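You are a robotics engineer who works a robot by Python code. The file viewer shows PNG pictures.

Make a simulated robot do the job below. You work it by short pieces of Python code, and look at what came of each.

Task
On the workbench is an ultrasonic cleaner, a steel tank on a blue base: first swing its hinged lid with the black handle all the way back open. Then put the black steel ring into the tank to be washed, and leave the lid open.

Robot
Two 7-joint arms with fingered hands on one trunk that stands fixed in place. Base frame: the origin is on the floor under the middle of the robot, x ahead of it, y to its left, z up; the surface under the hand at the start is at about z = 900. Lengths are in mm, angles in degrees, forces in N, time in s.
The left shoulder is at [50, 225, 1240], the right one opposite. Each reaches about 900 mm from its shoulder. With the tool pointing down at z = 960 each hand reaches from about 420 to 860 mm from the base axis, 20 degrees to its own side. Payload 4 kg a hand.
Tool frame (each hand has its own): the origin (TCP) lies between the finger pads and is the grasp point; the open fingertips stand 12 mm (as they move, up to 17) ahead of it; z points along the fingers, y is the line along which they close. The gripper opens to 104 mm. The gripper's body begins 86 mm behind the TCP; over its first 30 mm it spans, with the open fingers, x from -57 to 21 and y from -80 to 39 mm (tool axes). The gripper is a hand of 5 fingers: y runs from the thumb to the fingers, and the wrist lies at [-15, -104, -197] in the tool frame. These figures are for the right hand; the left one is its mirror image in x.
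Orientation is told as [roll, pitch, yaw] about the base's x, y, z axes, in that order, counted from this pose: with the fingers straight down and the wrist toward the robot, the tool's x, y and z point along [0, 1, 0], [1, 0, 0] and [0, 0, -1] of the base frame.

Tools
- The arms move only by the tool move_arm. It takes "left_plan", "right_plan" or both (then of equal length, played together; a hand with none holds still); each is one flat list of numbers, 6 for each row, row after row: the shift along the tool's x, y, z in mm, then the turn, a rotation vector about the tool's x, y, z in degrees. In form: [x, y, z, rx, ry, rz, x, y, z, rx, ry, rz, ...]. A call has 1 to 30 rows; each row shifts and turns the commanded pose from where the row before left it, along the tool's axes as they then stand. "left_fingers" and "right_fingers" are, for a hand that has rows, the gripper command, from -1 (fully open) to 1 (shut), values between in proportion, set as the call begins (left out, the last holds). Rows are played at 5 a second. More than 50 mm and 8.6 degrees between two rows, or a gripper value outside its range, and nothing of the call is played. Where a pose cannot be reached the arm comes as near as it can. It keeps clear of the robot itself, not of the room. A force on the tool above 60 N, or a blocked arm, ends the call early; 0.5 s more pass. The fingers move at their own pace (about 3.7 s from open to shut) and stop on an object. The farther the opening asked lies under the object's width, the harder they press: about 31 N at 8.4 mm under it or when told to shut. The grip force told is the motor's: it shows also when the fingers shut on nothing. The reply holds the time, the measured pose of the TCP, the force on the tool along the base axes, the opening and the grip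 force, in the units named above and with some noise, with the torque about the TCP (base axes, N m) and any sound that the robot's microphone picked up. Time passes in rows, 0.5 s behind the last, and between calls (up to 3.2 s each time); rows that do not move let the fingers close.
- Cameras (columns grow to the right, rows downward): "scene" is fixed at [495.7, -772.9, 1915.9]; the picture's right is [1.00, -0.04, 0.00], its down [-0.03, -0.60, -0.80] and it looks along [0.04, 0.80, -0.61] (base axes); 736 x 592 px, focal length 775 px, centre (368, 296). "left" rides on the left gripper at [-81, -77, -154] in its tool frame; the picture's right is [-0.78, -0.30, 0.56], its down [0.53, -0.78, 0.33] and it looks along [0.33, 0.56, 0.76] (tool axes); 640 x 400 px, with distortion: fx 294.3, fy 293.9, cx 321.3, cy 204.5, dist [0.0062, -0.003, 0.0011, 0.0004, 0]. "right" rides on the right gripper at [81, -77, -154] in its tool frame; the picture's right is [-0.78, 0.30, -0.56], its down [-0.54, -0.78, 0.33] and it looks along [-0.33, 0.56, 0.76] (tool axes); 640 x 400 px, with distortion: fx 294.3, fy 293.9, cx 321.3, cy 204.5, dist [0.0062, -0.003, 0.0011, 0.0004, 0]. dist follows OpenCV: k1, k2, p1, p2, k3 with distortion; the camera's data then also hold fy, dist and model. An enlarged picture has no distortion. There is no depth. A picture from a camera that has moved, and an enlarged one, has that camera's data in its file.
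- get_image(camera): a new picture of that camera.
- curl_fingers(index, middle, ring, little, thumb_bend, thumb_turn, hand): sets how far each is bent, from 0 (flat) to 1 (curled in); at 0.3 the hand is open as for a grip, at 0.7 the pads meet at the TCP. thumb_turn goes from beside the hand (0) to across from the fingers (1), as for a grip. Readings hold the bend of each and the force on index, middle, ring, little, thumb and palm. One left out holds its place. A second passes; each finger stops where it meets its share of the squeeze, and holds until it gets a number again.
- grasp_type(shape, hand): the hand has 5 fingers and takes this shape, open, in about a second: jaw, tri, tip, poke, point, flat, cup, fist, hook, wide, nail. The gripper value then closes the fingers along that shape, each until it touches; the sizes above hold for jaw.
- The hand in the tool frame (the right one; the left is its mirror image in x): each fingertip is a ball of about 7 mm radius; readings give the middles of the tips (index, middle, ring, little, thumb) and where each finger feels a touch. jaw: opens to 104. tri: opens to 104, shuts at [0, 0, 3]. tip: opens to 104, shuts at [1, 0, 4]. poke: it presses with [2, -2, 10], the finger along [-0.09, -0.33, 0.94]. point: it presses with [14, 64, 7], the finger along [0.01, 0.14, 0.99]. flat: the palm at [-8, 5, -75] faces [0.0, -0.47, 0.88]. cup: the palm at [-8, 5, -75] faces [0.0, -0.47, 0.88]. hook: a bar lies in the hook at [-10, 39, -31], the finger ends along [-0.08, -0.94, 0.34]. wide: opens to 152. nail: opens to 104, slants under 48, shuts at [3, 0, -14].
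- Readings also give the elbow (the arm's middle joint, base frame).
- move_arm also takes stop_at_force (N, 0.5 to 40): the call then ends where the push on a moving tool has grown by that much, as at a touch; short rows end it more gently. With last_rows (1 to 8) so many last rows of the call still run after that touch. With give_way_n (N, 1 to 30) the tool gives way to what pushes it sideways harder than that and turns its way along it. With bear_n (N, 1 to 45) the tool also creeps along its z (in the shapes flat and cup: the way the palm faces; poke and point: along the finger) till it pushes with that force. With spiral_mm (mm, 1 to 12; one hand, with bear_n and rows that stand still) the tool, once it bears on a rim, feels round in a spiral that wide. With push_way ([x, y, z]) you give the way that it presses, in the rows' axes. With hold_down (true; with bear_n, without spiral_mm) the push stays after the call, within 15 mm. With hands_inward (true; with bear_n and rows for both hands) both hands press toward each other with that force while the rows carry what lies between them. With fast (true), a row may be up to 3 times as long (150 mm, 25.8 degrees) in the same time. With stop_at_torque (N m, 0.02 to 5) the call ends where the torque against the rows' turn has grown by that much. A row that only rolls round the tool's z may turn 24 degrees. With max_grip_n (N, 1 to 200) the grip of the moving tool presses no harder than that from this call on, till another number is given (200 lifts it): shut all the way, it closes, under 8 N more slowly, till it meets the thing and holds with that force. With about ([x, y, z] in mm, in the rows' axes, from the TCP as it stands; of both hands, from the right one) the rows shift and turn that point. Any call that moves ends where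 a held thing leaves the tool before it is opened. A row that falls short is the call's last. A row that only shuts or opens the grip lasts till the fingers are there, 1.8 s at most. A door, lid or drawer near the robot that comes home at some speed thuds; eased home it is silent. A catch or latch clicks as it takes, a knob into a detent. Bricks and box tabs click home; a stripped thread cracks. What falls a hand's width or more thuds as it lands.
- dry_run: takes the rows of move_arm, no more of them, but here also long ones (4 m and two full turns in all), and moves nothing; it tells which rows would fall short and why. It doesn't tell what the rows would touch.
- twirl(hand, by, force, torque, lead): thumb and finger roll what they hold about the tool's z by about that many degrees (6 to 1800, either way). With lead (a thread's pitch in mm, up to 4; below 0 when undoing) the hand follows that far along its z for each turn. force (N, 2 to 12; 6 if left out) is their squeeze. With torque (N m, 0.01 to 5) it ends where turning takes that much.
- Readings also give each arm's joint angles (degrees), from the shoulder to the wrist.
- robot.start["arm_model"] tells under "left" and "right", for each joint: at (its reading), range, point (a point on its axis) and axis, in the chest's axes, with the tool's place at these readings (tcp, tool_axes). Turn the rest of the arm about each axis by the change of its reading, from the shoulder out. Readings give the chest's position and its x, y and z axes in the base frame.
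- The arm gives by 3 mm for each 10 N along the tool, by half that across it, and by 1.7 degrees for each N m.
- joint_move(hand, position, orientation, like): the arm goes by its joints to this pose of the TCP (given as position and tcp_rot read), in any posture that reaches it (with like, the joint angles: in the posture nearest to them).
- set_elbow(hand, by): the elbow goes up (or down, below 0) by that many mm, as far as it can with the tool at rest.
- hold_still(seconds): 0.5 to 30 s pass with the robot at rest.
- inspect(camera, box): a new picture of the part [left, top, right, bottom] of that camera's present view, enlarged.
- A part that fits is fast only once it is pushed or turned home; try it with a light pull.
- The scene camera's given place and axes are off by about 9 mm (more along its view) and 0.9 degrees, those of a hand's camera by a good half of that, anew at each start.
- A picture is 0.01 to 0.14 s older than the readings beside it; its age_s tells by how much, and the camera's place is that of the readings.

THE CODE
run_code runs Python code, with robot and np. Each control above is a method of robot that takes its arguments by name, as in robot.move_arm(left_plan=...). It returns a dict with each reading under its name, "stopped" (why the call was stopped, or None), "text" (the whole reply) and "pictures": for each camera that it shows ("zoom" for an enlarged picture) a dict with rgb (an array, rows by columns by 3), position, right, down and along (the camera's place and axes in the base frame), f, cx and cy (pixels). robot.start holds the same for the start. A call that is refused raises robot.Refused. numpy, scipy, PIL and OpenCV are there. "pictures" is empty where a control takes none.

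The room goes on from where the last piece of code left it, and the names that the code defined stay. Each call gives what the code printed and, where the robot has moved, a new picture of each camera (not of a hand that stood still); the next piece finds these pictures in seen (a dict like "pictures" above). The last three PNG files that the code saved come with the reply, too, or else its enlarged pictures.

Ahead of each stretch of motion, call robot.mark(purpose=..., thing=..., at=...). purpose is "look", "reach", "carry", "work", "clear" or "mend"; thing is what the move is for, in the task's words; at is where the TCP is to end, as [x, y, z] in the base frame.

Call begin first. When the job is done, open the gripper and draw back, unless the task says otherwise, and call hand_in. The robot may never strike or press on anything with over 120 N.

Request:
begin()

```text
The code runs in /workdir/runs/start0.
clock: 0.0
left_position: [385.4, 421.9, 1434.9]
left_tcp_rot: [0.0, 0.0, 26.8]
left_ft_force: [0.7, -1.0, 0.4]
left_ft_torque: [-0.01, 0.0, -0.01]
left_width: 103.7
left_finger_force: 0.1
left_shape: jaw
left_bend: [0.3, 0.3, 0.3, 0.3, 0.3, 0.97]
left_finger forces: [0.0, 0.1, 0.1, 0.0, 0.0, 0.0]
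left_fingertips: [[-5.8, 58.4, 3.0], [10.4, 59.1, 4.2], [27.3, 60.8, 0.5], [43.8, 56.6, -18.5], [0.3, -59.7, 1.5]]
left_joint angles: [12.8, 129.6, 25.5, 95.8, 111.6, -91.3, 43.0]
left_elbow: [16.9, 488.4, 1467.7]
right_position: [461.7, -0.6, 1433.0]
right_tcp_rot: [0.0, 0.0, 26.8]
right_ft_force: [0.2, -0.5, -0.8]
right_ft_torque: [-0.01, -0.02, 0.02]
right_width: 103.6
right_finger_force: 0.0
right_shape: jaw
right_bend: [0.3, 0.3, 0.3, 0.3, 0.3, 0.97]
right_finger forces: [0.1, 0.0, 0.1, 0.0, 0.0, 0.0]
right_fingertips: [[6.5, 58.4, 2.8], [-11.7, 58.4, 4.1], [-28.4, 59.4, 0.4], [-43.2, 57.6, -19.2], [0.2, -58.5, 2.6]]
right_joint angles: [121.8, 18.2, -62.5, 83.7, 91.6, -102.1, 44.2]
right_elbow: [330.3, -316.3, 1424.8]
chest position: [0.3, -0.5, 1240.0]
chest axes: [[1.0, 0.0, 0.0], [0.0, 1.0, 0.0], [0.0, 0.0, 1.0]]
at 0 s; pictures: scene, right, left
```

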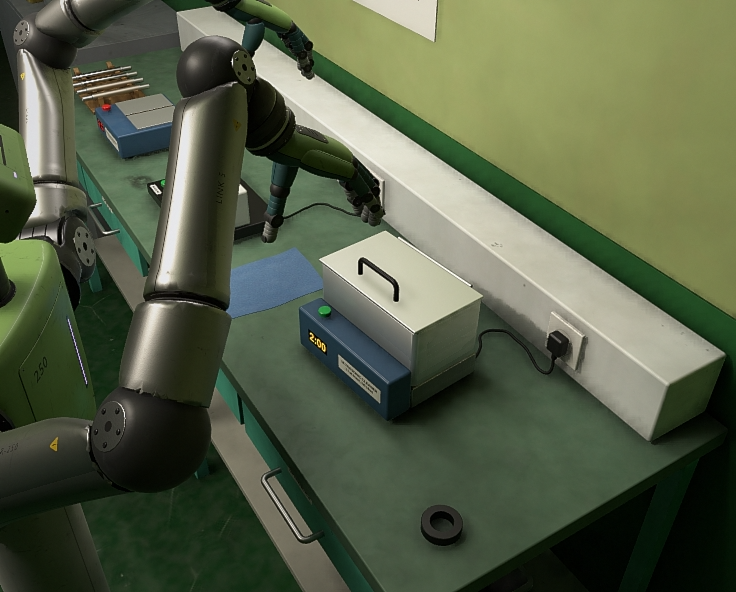

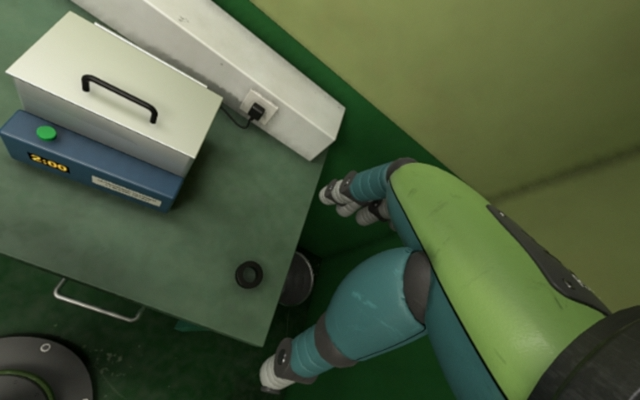

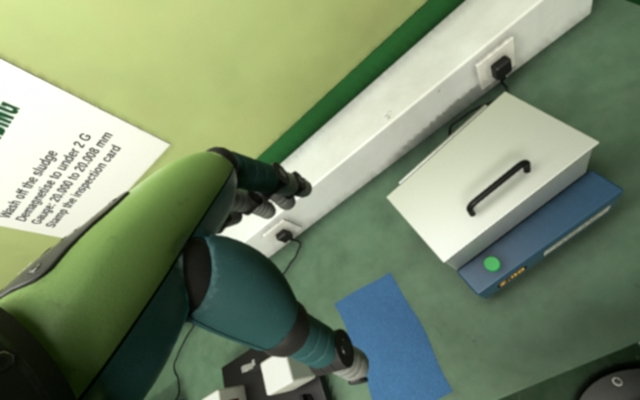

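```python
import numpy as np, json
from PIL import Image
print(robot.start.keys())
for k,p in robot.start['pictures'].items():
    print(k,{a:(b if a!='rgb' else b.shape) for a,b in p.items()})
print(json.dumps(robot.start['arm_model'],default=lambda x:np.array(x).tolist()))
Z={}
def zoom(cam,box,name):
    r=robot.inspect(camera=cam,box=box)
    p=r['pictures']['zoom']; Z[name]=p
    Image.fromarray(p['rgb']).save(name+'.png')
    print(name,{a:(b if a!='rgb' else b.shape) for a,b in p.items()})
    return p
zoom('scene',[280,210,510,430],'s1')
zoom('right',[0,0,240,220],'r1')
zoom('left',[370,80,640,310],'l1')
```

```text
dict_keys(['stopped', 'text', 'clock', 'left_position', 'left_tcp_rot', 'left_ft_force', 'left_ft_torque', 'left_width', 'left_finger_force', 'left_shape', 'left_bend', 'left_finger forces', 'left_fingertips', 'left_joint angles', 'left_elbow', 'right_position', 'right_tcp_rot', 'right_ft_force', 'right_ft_torque', 'right_width', 'right_finger_force', 'right_shape', 'right_bend', 'right_finger forces', 'right_fingertips', 'right_joint angles', 'right_elbow', 'chest position', 'chest axes', 'pictures', 'arm_model'])
scene {'position': array([ 495.7, -772.9, 1915.9]), 'right': array([ 0.999 , -0.0442,  0.    ]), 'down': array([-0.0268, -0.605 , -0.7958]), 'along': array([ 0.0352,  0.795 , -0.6056]), 'f': 774.9, 'cx': 368.0, 'cy': 296.0, 'age_s': 0.077, 'rgb': (592, 736, 3)}
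right {'position': array([ 357.1,   37.8, 1587.6]), 'right': array([ 0.6142, -0.5597,  0.5563]), 'down': array([-0.4529, -0.8274, -0.3322]), 'along': array([ 0.6462, -0.048 , -0.7617]), 'f': 294.3, 'cx': 321.3, 'cy': 204.5, 'fy': 293.9, 'dist': array([ 0.0062, -0.003 ,  0.0011,  0.0004,  0.    ]), 'model': 'radial', 'age_s': 0.03, 'rgb': (400, 640, 3)}
left {'position': array([ 353.1,  314.2, 1589.3]), 'right': array([ 0.0852, -0.8264, -0.5565]), 'down': array([-0.9346,  0.1272, -0.3321]), 'along': array([ 0.3452,  0.5485, -0.7616]), 'f': 294.3, 'cx': 321.3, 'cy': 204.5, 'fy': 293.9, 'dist': array([ 0.0062, -0.003 ,  0.0011,  0.0004,  0.    ]), 'model': 'radial', 'age_s': 0.024, 'rgb': (400, 640, 3)}
{"left": {"at": [12.81, 129.59, 25.52, 95.81, 111.56, -91.28, 42.99], "range": [[-66.0, 170.0], [-23.0, 147.0], [-147.0, 147.0], [2.0, 144.0], [-164.0, 164.0], [-115.0, 115.0], [-172.0, 172.0]], "point": [[50.0, 155.0, 0.0], [50.0, 225.0, 0.0], [35.2, 305.9, 65.3], [16.7, 489.2, 228.0], [101.7, 466.9, 289.8], [284.9, 388.1, 392.6], [314.5, 403.0, 348.7]], "axis": [[0.0, -1.0, 0.0], [0.9751, 0.0, 0.2218], [0.1413, -0.7706, -0.6214], [0.5743, 0.5751, -0.5826], [-0.8165, 0.3512, -0.4582], [-0.1563, -0.8985, -0.4102], [-0.5374, -0.2711, 0.7986]], "slides": [false, false, false, false, false, false, false], "tcp": [385.0, 421.7, 195.4], "tool_axes": [[-0.4507, 0.8927, -0.0002], [0.8927, 0.4507, 0.0001], [0.0002, -0.0002, -1.0]]}, "right": {"at": [121.78, 18.23, -62.5, 83.67, 91.63, -102.1, 44.16], "range": [[-66.0, 170.0], [-23.0, 147.0], [-147.0, 147.0], [2.0, 144.0], [-164.0, 164.0], [-115.0, 115.0], [-172.0, 172.0]], "point": [[50.0, -155.0, 0.0], [50.0, -225.0, 0.0], [134.8, -257.9, 52.5], [332.5, -317.7, 185.8], [357.2, -240.9, 256.9], [375.5, -60.8, 389.4], [405.1, -45.8, 345.5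]], "axis": [[0.0, -1.0, 0.0], [0.5266, 0.0, -0.8501], [0.8074, -0.3129, 0.5002], [-0.5899, -0.4386, 0.678], [0.0818, 0.8029, 0.5905], [0.8198, -0.3911, 0.4183], [0.5371, 0.2716, -0.7986]], "slides": [false, false, false, false, false, false, false], "tcp": [462.0, -0.2, 192.2], "tool_axes": [[-0.4496, 0.8932, 0.0014], [0.8932, 0.4496, 0.0], [-0.0006, 0.0013, -1.0]]}}
s1 {'position': array([ 495.7, -772.9, 1915.9]), 'right': array([ 0.999 , -0.0442,  0.    ]), 'down': array([-0.0268, -0.605 , -0.7958]), 'along': array([ 0.0352,  0.795 , -0.6056]), 'f': 2085.1, 'cx': 295.3, 'cy': 231.4, 'age_s': 0.077, 'rgb': (592, 736, 3)}
r1 {'position': array([ 357.1,   37.8, 1587.6]), 'right': array([ 0.6142, -0.5597,  0.5563]), 'down': array([-0.4529, -0.8274, -0.3322]), 'along': array([ 0.6462, -0.048 , -0.7617]), 'f': 528.5, 'cx': 598.9, 'cy': 368.9, 'age_s': 0.03, 'rgb': (397, 640, 3)}
l1 {'position': array([ 353.1,  314.2, 1589.3]), 'right': array([ 0.0852, -0.8264, -0.5565]), 'down': array([-0.9346,  0.1272, -0.3321]), 'along': array([ 0.3452,  0.5485, -0.7616]), 'f': 507.4, 'cx': 64.9, 'cy': 214.9, 'age_s': 0.024, 'rgb': (397, 640, 3)}
at 0 s; pictures: s1.png, r1.png, l1.png
```

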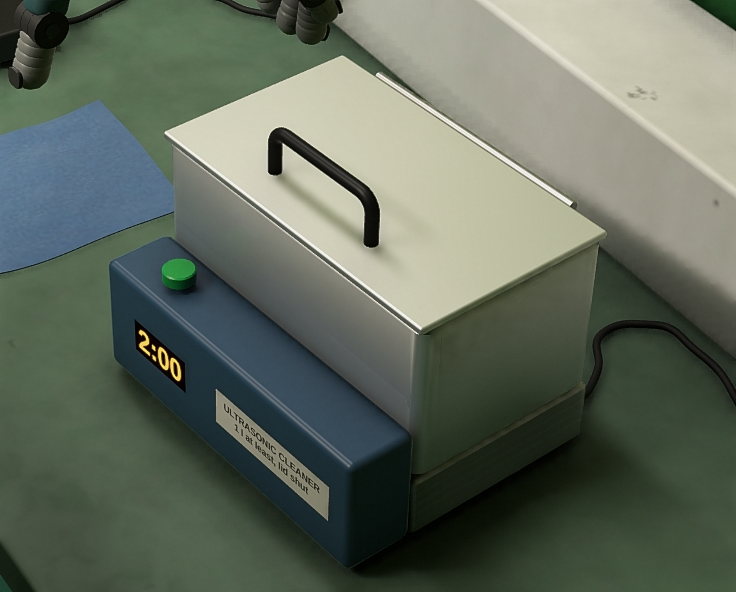

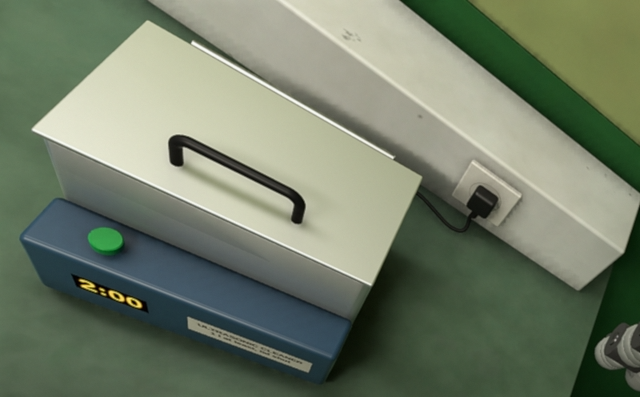

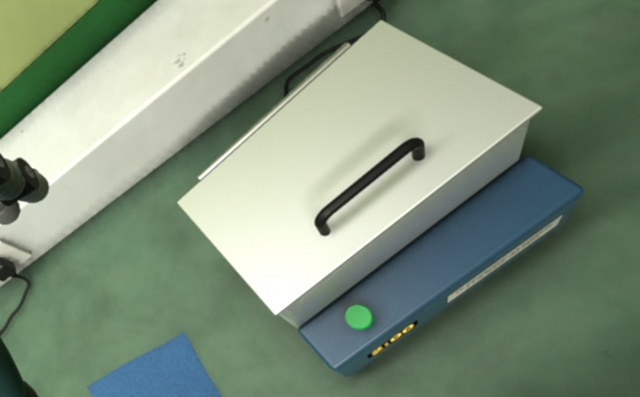

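```python
import cv2
def ray(p,u,v):
    if 'dist' in p and p.get('dist') is not None:
        K=np.array([[p['f'],0,p['cx']],[0,p['fy'],p['cy']],[0,0,1]])
        x,y=cv2.undistortPoints(np.array([[[u,v]]],float),K,np.array(p['dist']))[0,0]
    else:
        x=(u-p['cx'])/p['f']; y=(v-p['cy'])/p['f']
    d=x*np.array(p['right'])+y*np.array(p['down'])+np.array(p['along'])
    return np.array(p['position'],float),d/np.linalg.norm(d)
def tri(obs):
    A=np.zeros((3,3));b=np.zeros(3);rs=[]
    for p,u,v in obs:
        o,d=ray(p,u,v);M=np.eye(3)-np.outer(d,d);A+=M;b+=M@o;rs.append((o,M))
    X=np.linalg.solve(A,b)
    return X,[np.linalg.norm(M@(X-o)) for o,M in rs]
def onz(p,u,v,z):
    o,d=ray(p,u,v);return o+d*(z-o[2])/d[2]
def proj(p,X):
    d=np.array(X)-p['position'];z=d@p['along']
    return np.array([p['cx']+p['f']*(d@p['right'])/z,p['cy']+p['f']*(d@p['down'])/z])
np.set_printoptions(precision=1,suppress=True)
pts={'FL':[(165,132),(32,130),(276,315)],
'BL':[(343,56),(147,20),(178,203)],
'BR':[(606,234),(422,177),(381,20)],
'FR':[(422,331),(371,285),(542,107)],
'hL':[(275,172),(177,163),(324,232)],
'hR':[(371,243),(297,220),(418,157)],
'btn':[(179,269),(105,239),(359,316)],
'hingeL':[(378,75),(192,43),(200,178)],
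'hingeR':[(575,204),(394,158),(349,44)]}
for k,v in pts.items():
    X,e=tri([(Z[n],*uv) for n,uv in zip(['s1','r1','l1'],v)])
    X2,e2=tri([(Z[n],*uv) for n,uv in zip(['r1','l1'],v[1:])])
    print(k,X,np.array(e),X2,np.array(e2))
zoom('scene',[400,490,490,562],'s2')
zoom('right',[200,240,300,310],'r2')
zoom('scene',[340,240,430,312],'s3')
```

```text
FL [ 446.9  423.8 1089.1] [11.9 10.6  1.5] [ 441.5  422.9 1086.5] [4.7 4.7]
BL [ 578.1  527.4 1080.2] [12.  10.8  3.5] [ 568.5  519.6 1087.6] [4.8 4.8]
BR [ 742.7  309.4 1078.4] [ 7.  10.9  4.9] [ 731.2  306.1 1088. ] [7.1 7.1]
FR [ 610.1  210.6 1083.1] [ 8.2 10.9  3.8] [ 602.1  209.4 1090.3] [6.7 6.7]
hL [ 523.3  378.1 1084.8] [10.6 10.6  1.5] [ 518.   376.1 1084.7] [5.4 5.4]
hR [ 584.1  297.5 1084.4] [ 9.3 10.2  2.3] [ 577.8  295.4 1087.4] [5.6 5.6]
btn [ 455.5  362.3 1017.6] [10.2 11.2  1.5] [ 450.4  360.9 1017.9] [6.1 6.1]
hingeL [ 602.9  500.8 1080.4] [11.1 11.6  3.2] [ 593.2  493.6 1087.9] [6. 6.]
hingeR [ 725.3  340.1 1079.1] [ 8.9 11.5  4.2] [ 713.9  336.  1087.6] [6.9 6.9]
s2 {'position': array([ 495.7, -772.9, 1915.9]), 'right': array([ 1., -0.,  0.]), 'down': array([-0. , -0.6, -0.8]), 'along': array([ 0. ,  0.8, -0.6]), 'f': 6336.8, 'cx': -261.7, 'cy': -1584.9, 'age_s': 0.077, 'rgb': (592, 736, 3)}
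r2 {'position': array([ 357.1,   37.8, 1587.6]), 'right': array([ 0.6, -0.6,  0.6]), 'down': array([-0.5, -0.8, -0.3]), 'along': array([ 0.6, -0. , -0.8]), 'f': 1667.4, 'cx': 723.6, 'cy': -200.9, 'age_s': 0.03, 'rgb': (397, 640, 3)}
s3 {'position': array([ 495.7, -772.9, 1915.9]), 'right': array([ 1., -0.,  0.]), 'down': array([-0. , -0.6, -0.8]), 'along': array([ 0. ,  0.8, -0.6]), 'f': 6336.8, 'cx': 229.0, 'cy': 459.6, 'age_s': 0.077, 'rgb': (592, 736, 3)}
at 0 s; pictures: s2.png, r2.png, s3.png
```

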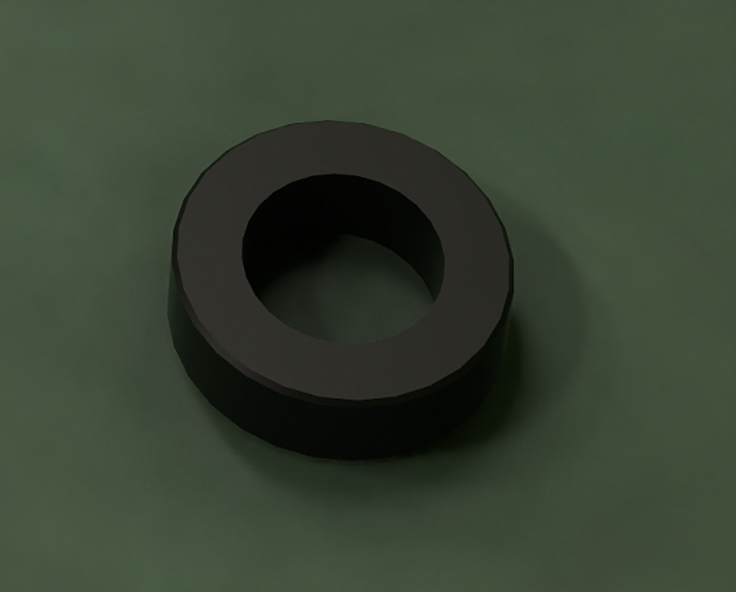

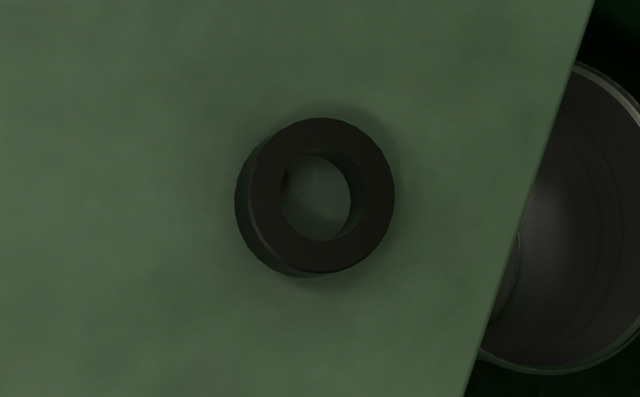

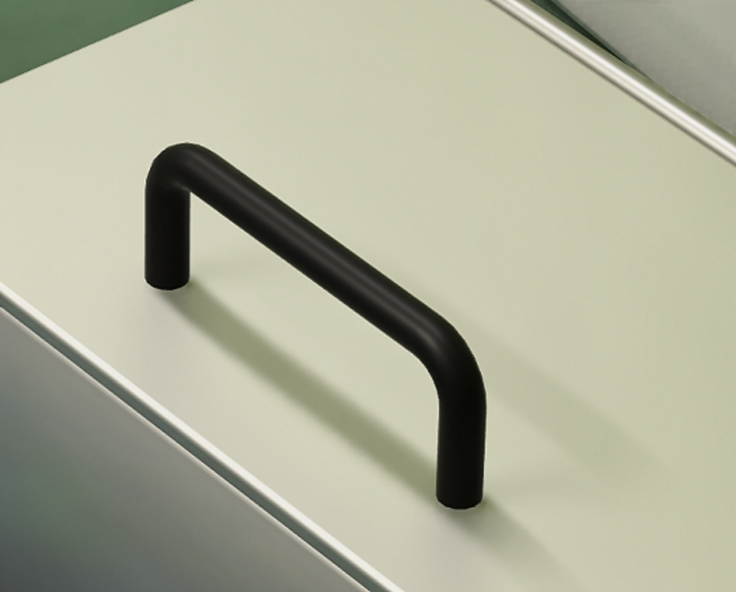

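```python
zoom('scene',[520,280,736,460],'s4')
zoom('right',[200,70,380,190],'r3')
zoom('scene',[215,150,425,330],'s5')
```

```text
s4 {'position': array([ 495.7, -772.9, 1915.9]), 'right': array([ 1., -0.,  0.]), 'down': array([-0. , -0.6, -0.8]), 'along': array([ 0. ,  0.8, -0.6]), 'f': 2548.5, 'cx': -474.3, 'cy': 52.6, 'age_s': 0.077, 'rgb': (592, 736, 3)}
r3 {'position': array([ 357.1,   37.8, 1587.6]), 'right': array([ 0.6, -0.6,  0.6]), 'down': array([-0.5, -0.8, -0.3]), 'along': array([ 0.6, -0. , -0.8]), 'f': 971.3, 'cx': 423.3, 'cy': 444.6, 'age_s': 0.03, 'rgb': (397, 640, 3)}
s5 {'position': array([ 495.7, -772.9, 1915.9]), 'right': array([ 1., -0.,  0.]), 'down': array([-0. , -0.6, -0.8]), 'along': array([ 0. ,  0.8, -0.6]), 'f': 2548.5, 'cx': 525.9, 'cy': 480.2, 'age_s': 0.077, 'rgb': (592, 736, 3)}
at 0 s; pictures: s4.png, r3.png, s5.png
```

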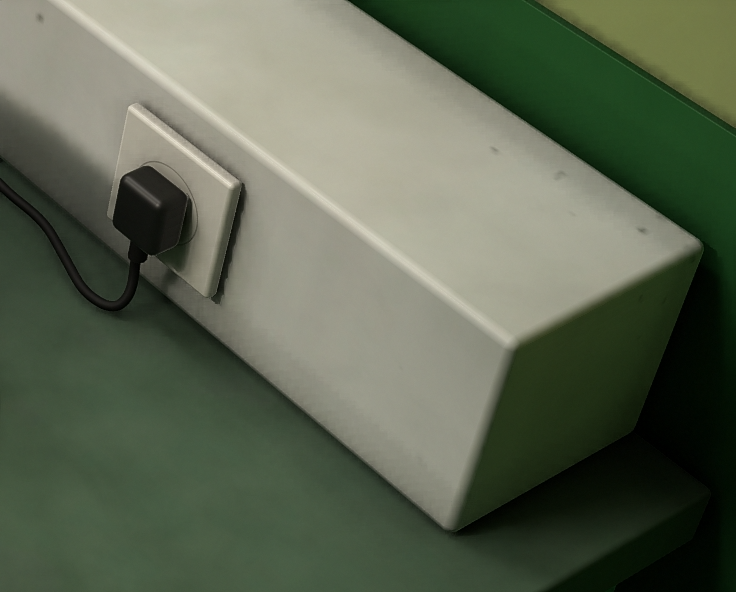

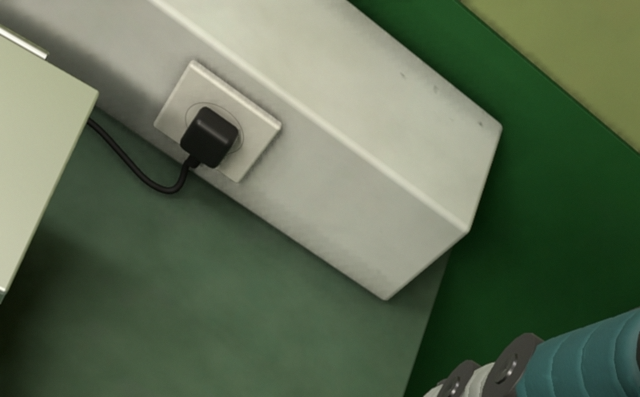

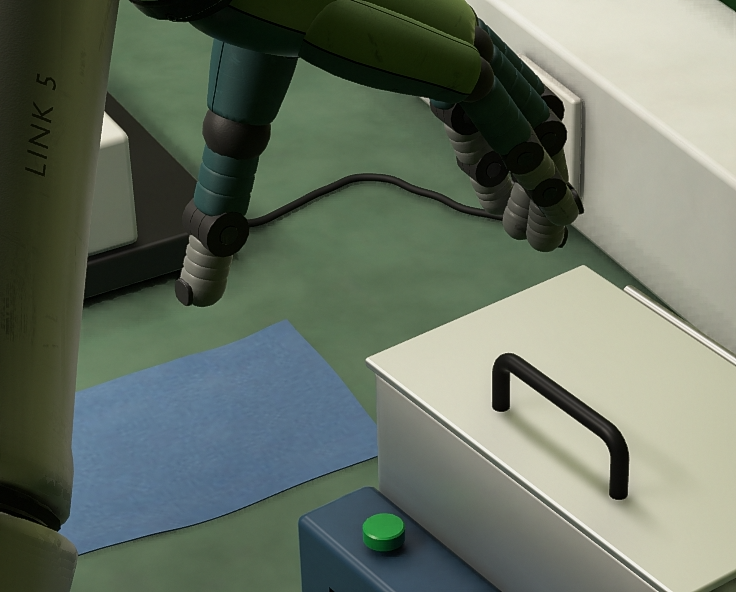

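```python
zoom('left',[450,0,640,120],'l2')
zoom('left',[250,200,530,400],'l3')
zoom('right',[0,220,320,400],'r4')
```

```text
l2 {'position': array([ 353.1,  314.2, 1589.3]), 'right': array([ 0.1, -0.8, -0.6]), 'down': array([-0.9,  0.1, -0.3]), 'along': array([ 0.3,  0.5, -0.8]), 'f': 969.9, 'cx': -415.9, 'cy': 675.6, 'age_s': 0.024, 'rgb': (397, 640, 3)}
l3 {'position': array([ 353.1,  314.2, 1589.3]), 'right': array([ 0.1, -0.8, -0.6]), 'down': array([-0.9,  0.1, -0.3]), 'along': array([ 0.3,  0.5, -0.8]), 'f': 585.0, 'cx': 184.0, 'cy': 9.2, 'age_s': 0.024, 'rgb': (397, 640, 3)}
r4 {'position': array([ 357.1,   37.8, 1587.6]), 'right': array([ 0.6, -0.6,  0.6]), 'down': array([-0.5, -0.8, -0.3]), 'along': array([ 0.6, -0. , -0.8]), 'f': 589.8, 'cx': 642.5, 'cy': -12.2, 'age_s': 0.03, 'rgb': (397, 640, 3)}
at 0 s; pictures: l2.png, l3.png, r4.png
```

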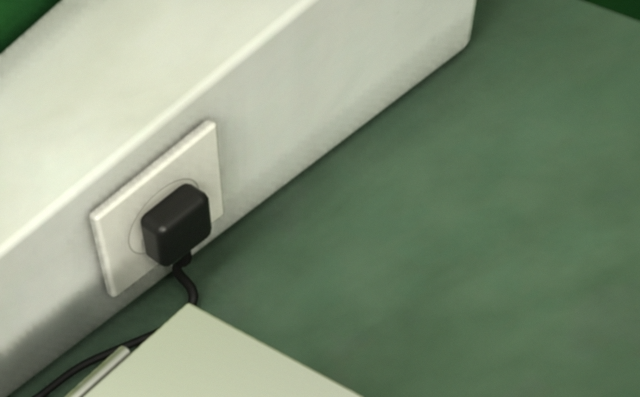

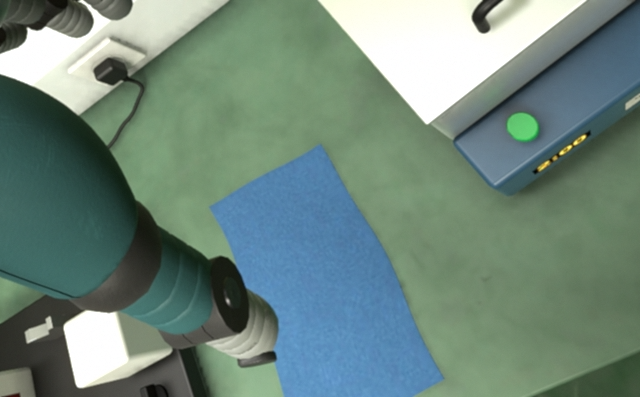

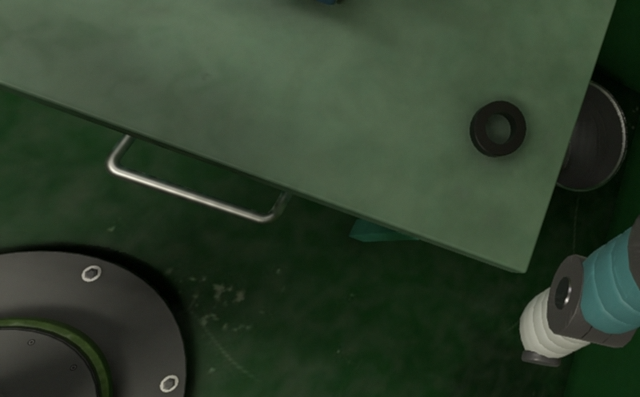

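```python
from scipy.optimize import least_squares
from scipy.spatial.transform import Rotation as Rot
R0=np.array([[0,1,0],[1,0,0],[0,0,-1.]]).T
def Rof(rpy): return Rot.from_euler('xyz',rpy,degrees=True).as_matrix()@R0
def rpyof(R): return Rot.from_matrix(R@R0.T).as_euler('xyz',degrees=True)
S=robot.start
Z['s0']=S['pictures']['scene'];
obs={k:[(n,*uv) for n,uv in zip(['s1','r1','l1'],v)] for k,v in pts.items()}
obs['ring']=[('s2',343,259),('r2',322,195)]
obs['ductB']=[('s4',454,531),('r3',386,301),('l2',470,42)]
obs['ductT']=[('s4',512,347),('r3',468,231)]
obs['ductTB']=[('s4',702,244),('r3',502,125)]
obs['spot']=[('s4',642,230),('r3',483,125)]
obs['spot2']=[('s4',495,150),('r3',404,75)]
obs['sockTL']=[('s4',131,105),('r3',192,62),('l2',92,215)]
obs['sockTR']=[('s4',238,185),('r3',280,125),('l2',212,123)]
obs['smudge']=[('s1',641,94),('r1',350,37),('l1',180,60)]
obs['cloth']=[('s5',287,320),('l3',210,207)]
known={}
Rr=Rof(S['right_tcp_rot']);Pr=np.array(S['right_position'])
known['thumbR']=(Pr+Rr@np.array([0,-59.3,2]),[('s5',205,288),('r4',540,340)])
names=list(obs)
def camfix(p,x):
    B=np.array([p['right'],p['down'],p['along']]).T
    B2=B@Rot.from_rotvec(np.radians(x[3:6])).as_matrix()
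    q=dict(p);q['position']=np.array(p['position'])+B@x[:3];q['right'],q['down'],q['along']=B2.T
    return q
ci={'s':0,'r':1,'l':2}
def res(x):
    c=x[:18].reshape(3,6);X=dict(zip(names,x[18:].reshape(-1,3)))
    r=[]
    r+=list(c[0]/np.array([5,5,8,.55,.55,.55]));r+=list(c[1]/np.array([3,3,4,.3,.3,.3]));r+=list(c[2]/np.array([3,3,4,.3,.3,.3]))
    for k in names:
        for n,u,v in obs[k]:
            p=camfix(Z[n],c[ci[n[0]]]);s=max(1.0,p['f']/1300)
            r+=list((proj(p,X[k])-[u,v])/s)
    Xk,ob=known['thumbR']
    n,u,v=ob[0]
    r+=list((proj(camfix(Z[n],c[0]),Xk)-[u,v])/8)
    zs=[X[k][2] for k in ['FL','BL','BR','FR']]
    r+=list((np.array(zs)-np.mean(zs))/0.7)
    r+=[(X['ductB'][2]-X['cloth'][2])/2,(X['ductB'][2]-900)/8,(X['ductT'][2]-X['ductTB'][2])/2]
    return np.array(r)
x0=np.concatenate([np.zeros(18)]+[tri([(Z[n],u,v) for n,u,v in obs[k]])[0] for k in names])
sol=least_squares(res,x0,loss='soft_l1')
C=sol.x[:18].reshape(3,6);X=dict(zip(names,sol.x[18:].reshape(-1,3)))
np.set_printoptions(precision=2,suppress=True)
print(C,sol.cost)
for k in names: print(k,X[k])
print(sol.fun[18:])
print(np.linalg.norm(X['FL']-X['FR']),np.linalg.norm(X['BL']-X['BR']),np.linalg.norm(X['FL']-X['BL']),np.linalg.norm(X['FR']-X['BR']))
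for a,b in [('FL','FR'),('BL','BR'),('hL','hR'),('hingeL','hingeR'),('BL','FL'),('BR','FR')]:
    d=X[a]-X[b];print(a,b,np.degrees(np.arctan2(d[1],d[0])))
```

```text
[[-2.71 -1.23 -0.51 -0.25 -0.37 -1.02]
 [ 4.03 -2.13  0.19  0.2   0.34 -0.01]
 [ 0.61  0.77  2.59 -0.18 -0.04  0.31]] 12.892288024497768
FL [ 444.4   425.27 1084.18]
BL [ 572.91  523.17 1084.07]
BR [ 736.57  307.49 1083.88]
FR [ 607.54  210.36 1083.93]
hL [ 520.64  377.66 1083.72]
hR [ 581.21  297.07 1084.75]
btn [ 453.39  363.79 1012.38]
hingeL [ 597.24  496.5  1084.82]
hingeR [ 719.37  337.95 1084.09]
ring [637.78 -39.41 913.14]
ductB [1019.37  127.66  899.93]
ductT [1017.71  128.26 1035.27]
ductTB [1142.9   201.94 1035.81]
spot [1111.62  207.38 1040.95]
spot2 [1057.59  275.98 1039.21]
sockTL [ 880.63  350.17 1013.43]
sockTR [ 921.87  279.35 1012.61]
smudge [ 801.92  538.73 1037.88]
cloth [375.74 741.22 899.89]
[ 0.05  0.79 -0.32  0.12 -0.19 -0.5  -0.3   0.03 -0.22  0.66 -0.63 -0.84
  0.24 -0.86  0.19  0.04  0.32  0.43 -0.13 -0.51  0.94  0.19 -0.07  0.45
  0.44  0.57 -0.63 -0.54  0.48 -0.25  0.21  0.32 -0.67 -0.27  0.22 -0.36
  0.01 -0.31  0.56  0.06 -0.18  0.87 -0.2  -0.1   0.33  0.02 -0.14  0.24
 -0.53  0.52  0.38 -0.43 -0.11 -0.11 -0.45  0.21  0.16 -0.2  -0.68  0.55
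  0.68 -0.27 -0.15 -0.03  0.06 -0.32  0.01  0.21  0.26 -0.22 -0.33  0.27
  0.03 -0.06 -0.03  0.05  0.17 -0.32 -0.15  0.24  1.65 -0.44 -0.11 -0.6
  0.78  0.72 -0.62  0.18 -0.13  0.85 -0.61 -0.71  0.19  0.15  0.01 -0.62
  0.51  0.3  -0.06 -0.01  0.01 -0.05  0.42 -0.3   0.23  0.08 -0.2  -0.11
  0.02 -0.01 -0.27]
269.81309170051355 270.74129683615286 161.5564106157333 161.50788358212193
FL FR 127.20309772319109
BL BR 127.19260202693073
hL hR 126.92705556946117
hingeL hingeR 127.60517796027504
BL FL 37.300299411756804
BR FR 36.971030289707066
at 0 s; pictures: none, as the robot has not moved
```

```python
def fx(n): return camfix(Z[n],C[ci[n[0]]])
yaw=37.2
U=np.array([np.cos(np.radians(yaw)),np.sin(np.radians(yaw)),0]);W=np.array([-U[1],U[0],0]);ZZ=np.array([0,0,1.])
H=(X['hingeL']+X['hingeR'])/2
BL_=np.array([U,W,ZZ]).T
loc=lambda P:(np.array(P)-H)@BL_
glo=lambda q:H+BL_@np.array(q,float)
for k in names: print(k,loc(X[k]))
def onplane(p,u,v,P0,n):
    o,d=ray(p,u,v);return o+d*((P0-o)@n)/(d@n)
hm=(X['hL']+X['hR'])/2
for uv in [(167,279),(460,496),(240,190),(310,240),(400,304),(167,200),(462,420)]:
    print(uv,loc(onplane(fx('s3'),*uv,hm,U)))
print('r',loc(onplane(fx('r1'),236,166,hm,U)),'l',loc(onplane(fx('l1'),368,178,hm,U)))
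o=fx('s3');print('dia',45/o['f']*((hm-o['position'])@o['along']))
# ring
p=fx('s2')
for uv in [(172,255),(514,268),(332,120),(358,404),(242,255),(445,262)]:
    print(onz(p,*uv,X['ring'][2]))
e=onz(p,358,404,X['ring'][2]);print('bottom',onplane(p,352,460,e,np.array([0,1.,0])))
# thumb of right hand in the tool frame
for nm,uv in [('tip',(205,288)),('ip',(215,228)),('mcp',(237,131)),('base',(256,50))]:
    print(nm,(onplane(fx('s5'),*uv,Pr,Rr[:,0])-Pr)@Rr)
zoom('scene',[230,90,400,250],'s6')
zoom('scene',[440,260,500,308],'s7')
zoom('right',[240,140,500,400],'r5')
```

```text
FL [-165.52  135.74   -0.28]
BL [ -3.97 136.02  -0.39]
BR [  -4.   -134.72   -0.58]
FR [-165.51 -134.07   -0.53]
hL [-133.58   51.72   -0.74]
hR [-134.06  -49.1     0.29]
btn [-195.53   81.33  -72.08]
hingeL [ -0.71 100.07   0.36]
hingeR [   0.71 -100.07   -0.36]
ring [-292.43 -351.31 -171.32]
ductB [ 112.52 -448.94 -184.53]
ductT [ 111.57 -447.46  -49.19]
ductTB [ 255.84 -464.46  -48.65]
spot [ 234.21 -441.22  -43.51]
spot2 [ 232.65 -353.91  -45.25]
sockTL [ 136.55 -187.83  -71.03]
sockTR [ 126.58 -269.17  -71.85]
smudge [187.85   9.95 -46.58]
cloth [ -29.19  428.92 -184.57]
(167, 279) [-133.82   52.25   -0.18]
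(460, 496) [-133.82  -48.85    0.11]
(240, 190) [-133.82   26.89   38.21]
(310, 240) [-133.82    2.86   38.36]
(400, 304) [-133.82  -27.28   38.62]
(167, 200) [-133.82   52.4    21.38]
(462, 420) [-133.82  -48.5    20.33]
r [-133.82    5.1    35.69] l [-133.82   -0.87   36.74]
dia 9.861163753293619
[605.98 -37.65 913.14]
[670.31 -41.91 913.14]
[639.42  -7.32 913.14]
[637.68 -71.13 913.14]
[619.21 -37.92 913.14]
[657.43 -40.29 913.14]
bottom [637.77 -71.13 895.78]
tip [  0.   -60.56   2.63]
ip [  0.   -55.23 -20.24]
mcp [  0.   -44.83 -55.38]
base [  0.   -36.23 -83.62]
s6 {'position': array([ 495.7, -772.9, 1915.9]), 'right': array([ 1.  , -0.04,  0.  ]), 'down': array([-0.03, -0.6 , -0.8 ]), 'along': array([ 0.04,  0.8 , -0.61]), 'f': 2867.1, 'cx': 564.1, 'cy': 762.2, 'age_s': 0.077, 'rgb': (592, 736, 3)}
s7 {'position': array([ 495.7, -772.9, 1915.9]), 'right': array([ 1.  , -0.04,  0.  ]), 'down': array([-0.03, -0.6 , -0.8 ]), 'along': array([ 0.04,  0.8 , -0.61]), 'f': 9505.2, 'cx': -883.2, 'cy': 443.2, 'age_s': 0.077, 'rgb': (592, 736, 3)}
r5 {'position': array([ 357.1,   37.8, 1587.6]), 'right': array([ 0.61, -0.56,  0.56]), 'down': array([-0.45, -0.83, -0.33]), 'along': array([ 0.65, -0.05, -0.76]), 'f': 449.9, 'cx': 245.7, 'cy': 98.7, 'age_s': 0.03, 'rgb': (397, 640, 3)}
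at 0 s; pictures: s6.png, s7.png, r5.png
```

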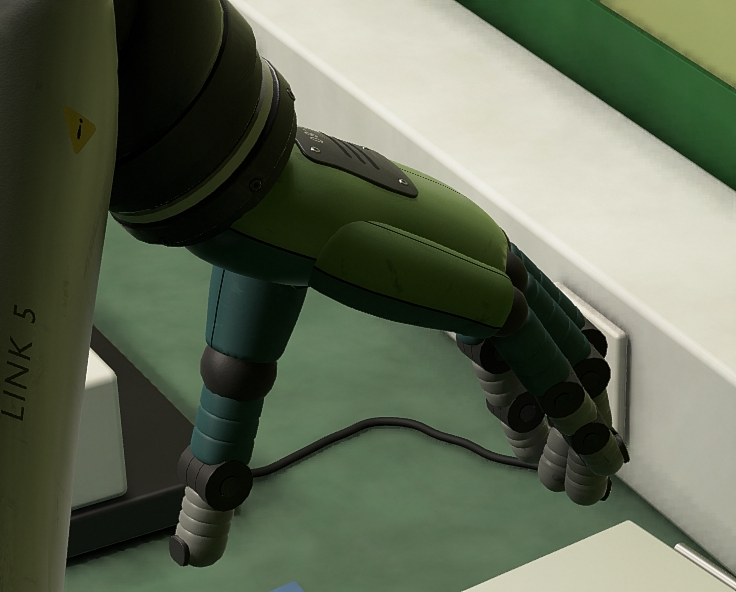

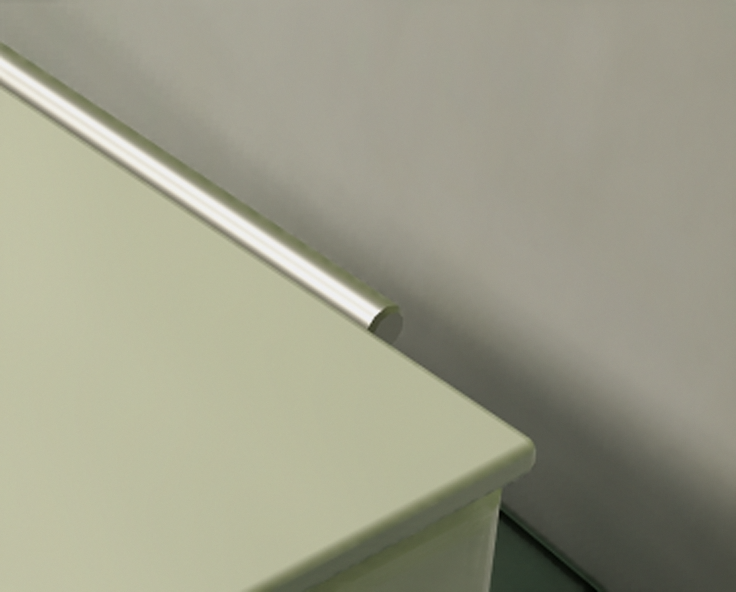

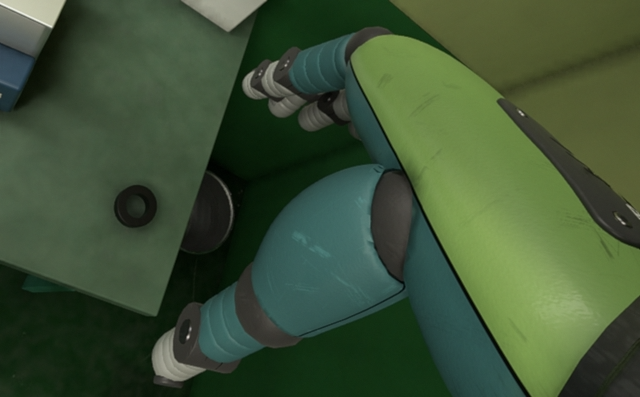

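```python
print('hinge cap',loc(onplane(fx('s7'),387,326,glo([0,-100,0]),W)), 'corner',loc(onplane(fx('s7'),531,440,glo([0,-134.5,0]),W)))
AM=S['arm_model']
def fk(h,q,full=False):
    m=AM[h];R=np.eye(3);t=np.zeros(3);P=[]
    for i in range(7):
        a=np.array(m['axis'][i]);p=np.array(m['point'][i])
        P.append(R@p+t+[0,0,1240])
        Ri=Rot.from_rotvec(a/np.linalg.norm(a)*np.radians(q[i]-m['at'][i])).as_matrix()
        t=t+R@(p-Ri@p);R=R@Ri
    out=(R@np.array(m['tcp'])+t+[0,0,1240],R@np.array(m['tool_axes']).T)
    return out+(np.array(P),) if full else out
def ik(h,P,R,q0):
    rg=np.array(AM[h]['range']);q0=np.clip(q0,rg[:,0]+.1,rg[:,1]-.1)
    def f(q):
        p,r=fk(h,q);return np.concatenate([p-P,3*np.degrees(Rot.from_matrix(r@R.T).as_rotvec()),0.01*(q-q0)])
    s=least_squares(f,q0,bounds=(rg[:,0],rg[:,1]));return s.x,np.linalg.norm(s.fun[:6])
rv=lambda a,d:Rot.from_rotvec(np.array(a,float)*np.radians(d)).as_matrix()
HC=np.array([0,0,-2.0]); BAR=np.array([-133.8,0,37.8])
def lidpose(th,phi,beta=22,w=0,deep=3,back=0):
    R=rv(W,phi)@Rof([0,0,yaw])@rv([0,1,0],-beta)
    b=glo(HC+[0,w,0])+rv(W,th)@(BL_@(BAR-HC))
    n=rv(W,phi)@(-ZZ)
    return b+n*(deep-back),R
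for beta in (0,22,30):
    q=np.array(S['left_joint angles'])
    print('beta',beta)
    for th,phi in [(0,-52),(30,-33),(60,-14),(90,5),(100,11),(110,17),(115,20),(120,23)]:
        P,R=lidpose(th,phi,beta);q,e=ik('left',P,R,q)
        wr=P+R@[15,-104,-197]
        print(th,phi,P.round(),loc(wr).round(),round(np.linalg.norm(wr-[50,225,1240])),q.round(),round(e,1))
```

```text
hinge cap [   0.71 -100.     -1.15] corner [  -4.82 -134.5     1.23]
beta 0
0 -52 [ 554.  338. 1120.] [-351.   15.   75.] 330 [ -53.  142.   28.  129.   18. -104.  138.] 0.0
30 -33 [ 583.  360. 1181.] [-289.   15.  205.] 374 [-38. 132.  35. 120.  41. -80. 113.] 0.0
60 -14 [ 633.  398. 1215.] [-180.   15.  297.] 486 [-41. 131.  44.  96.  68. -70.  82.] 0.0
90 5 [ 690.  441. 1213.] [-47.  15. 334.] 615 [-56. 139.  56.  58.  92. -73.  50.] 0.0
100 11 [ 708.  455. 1204.] [ -3.  15. 333.] 655 [-63. 145.  59.  39.  99. -77.  38.] 0.0
110 17 [ 724.  467. 1192.] [ 40.  15. 326.] 693 [-66. 147.  57.  32. 105. -76.  33.] 17.2
115 20 [ 731.  473. 1184.] [ 61.  15. 320.] 711 [-66. 147.  54.  31. 110. -74.  32.] 27.7
120 23 [ 738.  478. 1176.] [ 81.  15. 313.] 728 [-66. 147.  50.  31. 115. -72.  31.] 38.1
beta 22
0 -52 [ 554.  338. 1120.] [-335.   88.   63.] 309 [-52. 121.  25. 133. -11. -87. 139.] 0.0
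30 -33 [ 583.  360. 1181.] [-278.   88.  189.] 348 [-33. 116.  29. 125.  25. -62. 120.] 0.0
60 -14 [ 633.  398. 1215.] [-175.   88.  277.] 460 [-34. 120.  37. 102.  66. -50.  91.] 0.0
90 5 [ 690.  441. 1213.] [-49.  88. 314.] 588 [-52. 128.  52.  67. 101. -57.  58.] 0.0
100 11 [ 708.  455. 1204.] [ -6.  88. 314.] 628 [-59. 133.  57.  53. 110. -63.  48.] 0.0
110 17 [ 724.  467. 1192.] [ 35.  88. 307.] 665 [-66. 142.  56.  32. 122. -69.  36.] 0.0
115 20 [ 731.  473. 1184.] [ 54.  88. 302.] 683 [-66. 147.  37.  24. 144. -69.  30.] 5.7
120 23 [ 738.  478. 1176.] [ 74.  88. 295.] 700 [-66. 147.  32.  24. 149. -68.  29.] 16.5
beta 30
0 -52 [ 554.  338. 1120.] [-324.  111.   54.] 312 [  3.  42.  -3. 132. -16. -53.  71.] 0.0
30 -33 [ 583.  360. 1181.] [-270.  111.  177.] 347 [ 27.  48.  -4. 126.  18. -75.  63.] 0.0
60 -14 [ 633.  398. 1215.] [-172.  111.  264.] 454 [ 50.  45.  -7. 103.  35. -89.  54.] 0.0
90 5 [ 690.  441. 1213.] [-50. 111. 300.] 579 [ 68.  39. -11.  70.  39. -94.  45.] 0.0
100 11 [ 708.  455. 1204.] [ -9. 111. 300.] 618 [ 75.  37. -13.  57.  39. -94.  41.] 0.0
110 17 [ 724.  467. 1192.] [ 31. 111. 294.] 654 [ 83.  34. -15.  39.  38. -92.  36.] 0.0
115 20 [ 731.  473. 1184.] [ 50. 111. 288.] 672 [ 89.  32. -16.  26.  36. -89.  32.] 0.0
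120 23 [ 738.  478. 1176.] [ 68. 111. 282.] 689 [ 98.  29. -17.   7.  33. -82.  26.] 4.4
at 0 s; pictures: none, as the robot has not moved
```

```python
from scipy.spatial.transform import Slerp
cmd={h:(np.array(S[h+'_position'],float),Rof(S[h+'_tcp_rot'])) for h in ('left','right')}
def rows(start,poses):
    P,R=start;out=[]
    for p,r in poses:
        out+=list(R.T@(p-P))+list(np.degrees(Rot.from_matrix(R.T@r).as_rotvec()));P,R=p,r
    return [float(v) for v in out]
phif=lambda th:-48+th*(65/110)
for beta in (22,28):
    poses=[lidpose(0,-48,beta,back=60),lidpose(0,-48,beta)]+[lidpose(t,phif(t),beta) for t in (20,40,60,80,90,100,105,110,115,120)]
    print(beta,robot.dry_run(left_plan=rows(cmd['left'],poses))['text'])
```

```text
22 left hand would fall short: row 11, 12 (row 11: joint 1, 2 at its end (1 is at the shoulder); short by 5.0 mm and 1.0 degrees; no clear posture reaches the last pose from here; it does with the tool turned by [20.0, -20.0, 10.0] degrees about the base axes)
left fingertips at the last pose, as now bent (base frame): [[784.0, 505.0, 1153.0], [773.0, 516.0, 1146.0], [763.0, 529.0, 1143.0], [752.0, 547.0, 1155.0], [694.0, 444.0, 1197.0]]
28 left hand would fall short: row 12 (row 12: joint 1, 2 at its end (1 is at the shoulder); short by 11.0 mm and 3.0 degrees; no clear posture reaches the last pose from here; it does with the tool turned by [20.0, -18.0, 13.0] degrees about the base axes)
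left fingertips at the last pose, as now bent (base frame): [[784.0, 505.0, 1154.0], [774.0, 515.0, 1145.0], [763.0, 528.0, 1141.0], [750.0, 546.0, 1151.0], [695.0, 444.0, 1198.0]]
at 0 s; pictures: scene
```

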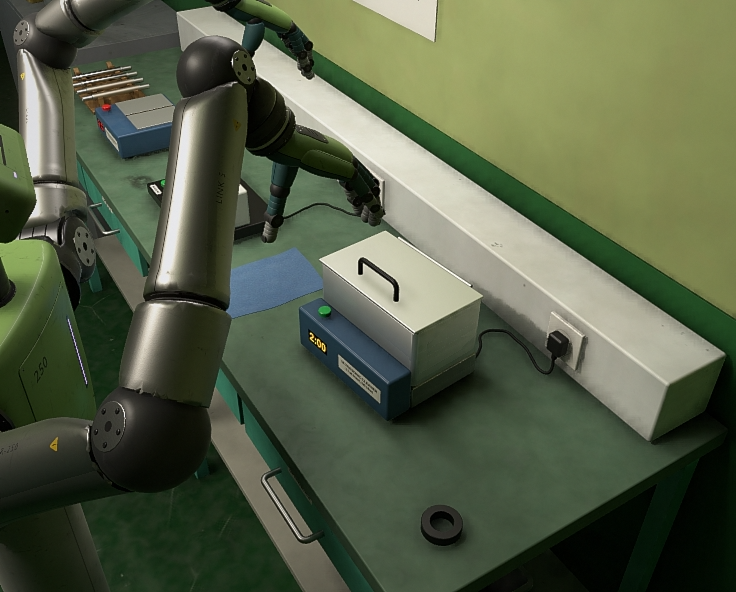

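```python
def ease(n):
    t=np.arange(1,n+1)/n;return 0.35*t+0.65*(3*t**2-2*t**3)
def line(a,b,n):
    sl=Slerp([0,1],Rot.from_matrix([a[1],b[1]]))
    return [(a[0]+(b[0]-a[0])*s,sl(min(s,1)).as_matrix()) for s in ease(n)]
last={}
def show(r,h):
    print('stopped:',r['stopped'],'clock',r['clock'])
    for k in ('position','tcp_rot','ft_force','ft_torque','width','finger_force','finger forces','fingertips','joint angles','elbow'):
        print(' ',k,r.get(h+'_'+k))
def go(h,poses,fingers=None,quiet=False,**kw):
    a={h+'_plan':rows(cmd[h],poses)}
    if fingers is not None:a[h+'_fingers']=fingers
    r=robot.move_arm(**a,**kw);last[h]=r
    cmd[h]=poses[-1] if not r['stopped'] else (np.array(r[h+'_position'],float),Rof(r[h+'_tcp_rot']))
    if not quiet: print('\n'.join(l for l in r['text'].split('\n') if not l.startswith(('right_' if h=='left' else 'left_','chest'))))
    return r
gv=lambda mm:1-2*mm/104
BETA=28
pre=lidpose(0,-48,BETA,w=-3,back=55)
robot.mark(purpose='reach',thing='black handle of the lid',at=list(map(float,lidpose(0,-48,BETA,w=-3)[0])))
r=go('left',line(cmd['left'],pre,12),fingers=gv(40))
print(pre[0],rpyof(pre[1]))
zoom('scene',[270,190,440,326],'s8')
```

```text
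clock: 2.9
left_position: [521.8, 309.9, 1157.0]
left_tcp_rot: [-28.1, -47.9, 37.4]
left_ft_force: [-0.7, -0.5, -0.8]
left_ft_torque: [-0.01, 0.0, -0.01]
left_width: 40.5
left_finger_force: 0.1
left_shape: jaw
left_bend: [0.55, 0.55, 0.54, 0.54, 0.53, 1.0]
left_finger forces: [0.0, 0.1, 0.0, 0.1, 0.0, 0.0]
left_fingertips: [[-6.2, 26.5, 3.7], [11.0, 26.9, 4.0], [26.4, 28.9, 0.6], [43.1, 29.6, -12.1], [-0.6, -28.0, 3.5]]
left_joint angles: [-40.4, 117.1, 21.8, 141.4, -6.5, -82.3, 137.9]
left_elbow: [170.0, 533.3, 1353.9]
left joints allow a turn about the tool's z of: [320.0, -50.0]
[ 522.77  310.57 1157.05] [-28.  -48.   37.2]
s8 {'position': array([ 495.7, -772.9, 1915.9]), 'right': array([ 1.  , -0.04,  0.  ]), 'down': array([-0.03, -0.6 , -0.8 ]), 'along': array([ 0.04,  0.8 , -0.61]), 'f': 3354.8, 'cx': 424.3, 'cy': 460.5, 'age_s': 0.114, 'rgb': (592, 736, 3)}
at 3 s; pictures: scene, left, s8.png
```

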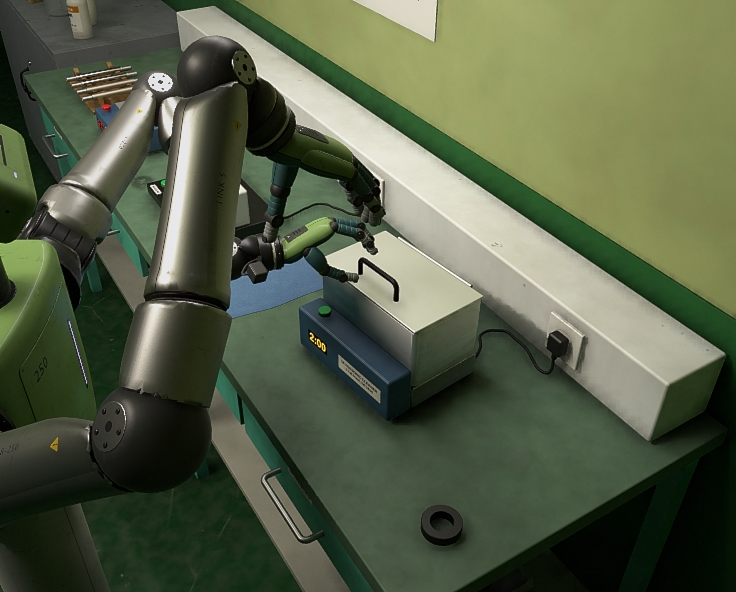

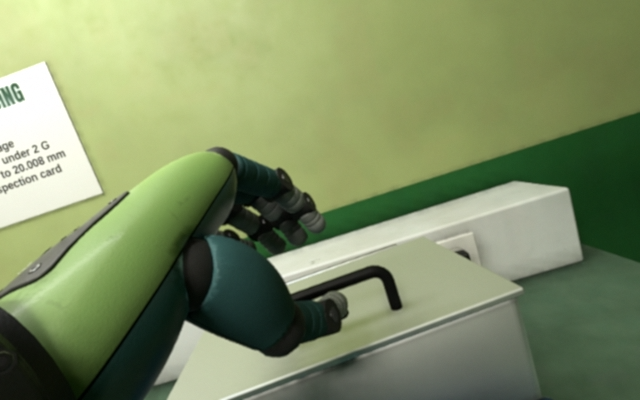

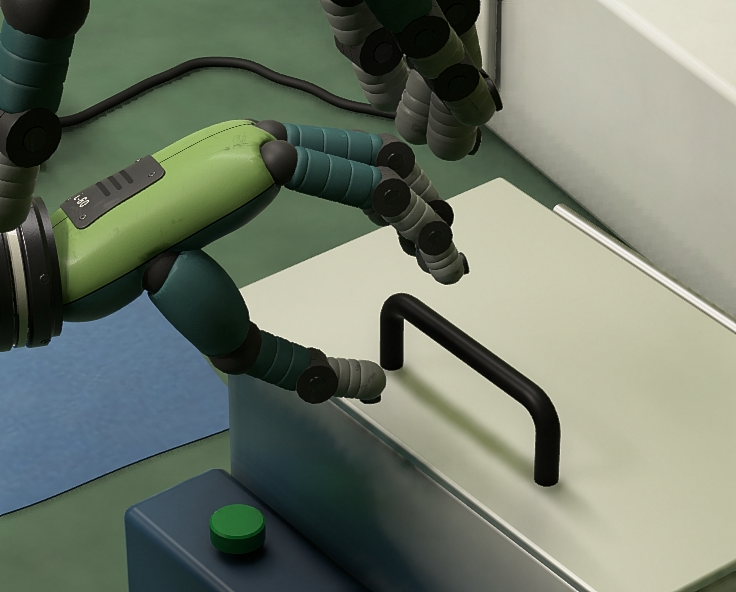

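```python
def pose(h,r=None):
    r=r or last[h];return np.array(r[h+'_position'],float),Rof(r[h+'_tcp_rot'])
zoom('left',[260,170,540,345],'l4')
P,R=pose('left')
tips=[P+R@np.array(t) for t in last['left']['left_fingertips']]
def overlay(n,Ps,name=None):
    im=np.ascontiguousarray(Z[n]['rgb']).copy()
    for q in Ps:
        u,v=proj(fx(n),q);cv2.circle(im,(int(round(u)),int(round(v))),3,(255,0,0),-1)
    Image.fromarray(im).save((name or n)+'_o.png')
marks=tips+[X[k] for k in ('FL','FR','BR','BL','hL','hR','ductT','ductB')]+[glo(BAR+[0,w,0]) for w in (-30,0,30)]
overlay('l4',marks);overlay('s8',marks)
for nm,uv in [('tip',(367,380)),('ip',(317,378)),('mcp',(240,347)),('base',(166,275))]:
    print(nm,(onplane(fx('s8'),*uv,P,R[:,0])-P)@R)
```

```text
l4 {'position': array([ 377.2,  201.7, 1216.7]), 'right': array([ 0.49, -0.82, -0.3 ]), 'down': array([-0.28,  0.18, -0.94]), 'along': array([ 0.82,  0.55, -0.14]), 'f': 667.6, 'cx': 142.1, 'cy': 78.4, 'age_s': 0.028, 'rgb': (397, 640, 3)}
tip [ -0.   -28.34   2.36]
ip [  0.   -37.41 -16.12]
mcp [ -0.   -41.63 -50.31]
base [ -0.   -31.36 -91.46]
at 3 s; pictures: l4.png, l4_o.png, s8_o.png
```

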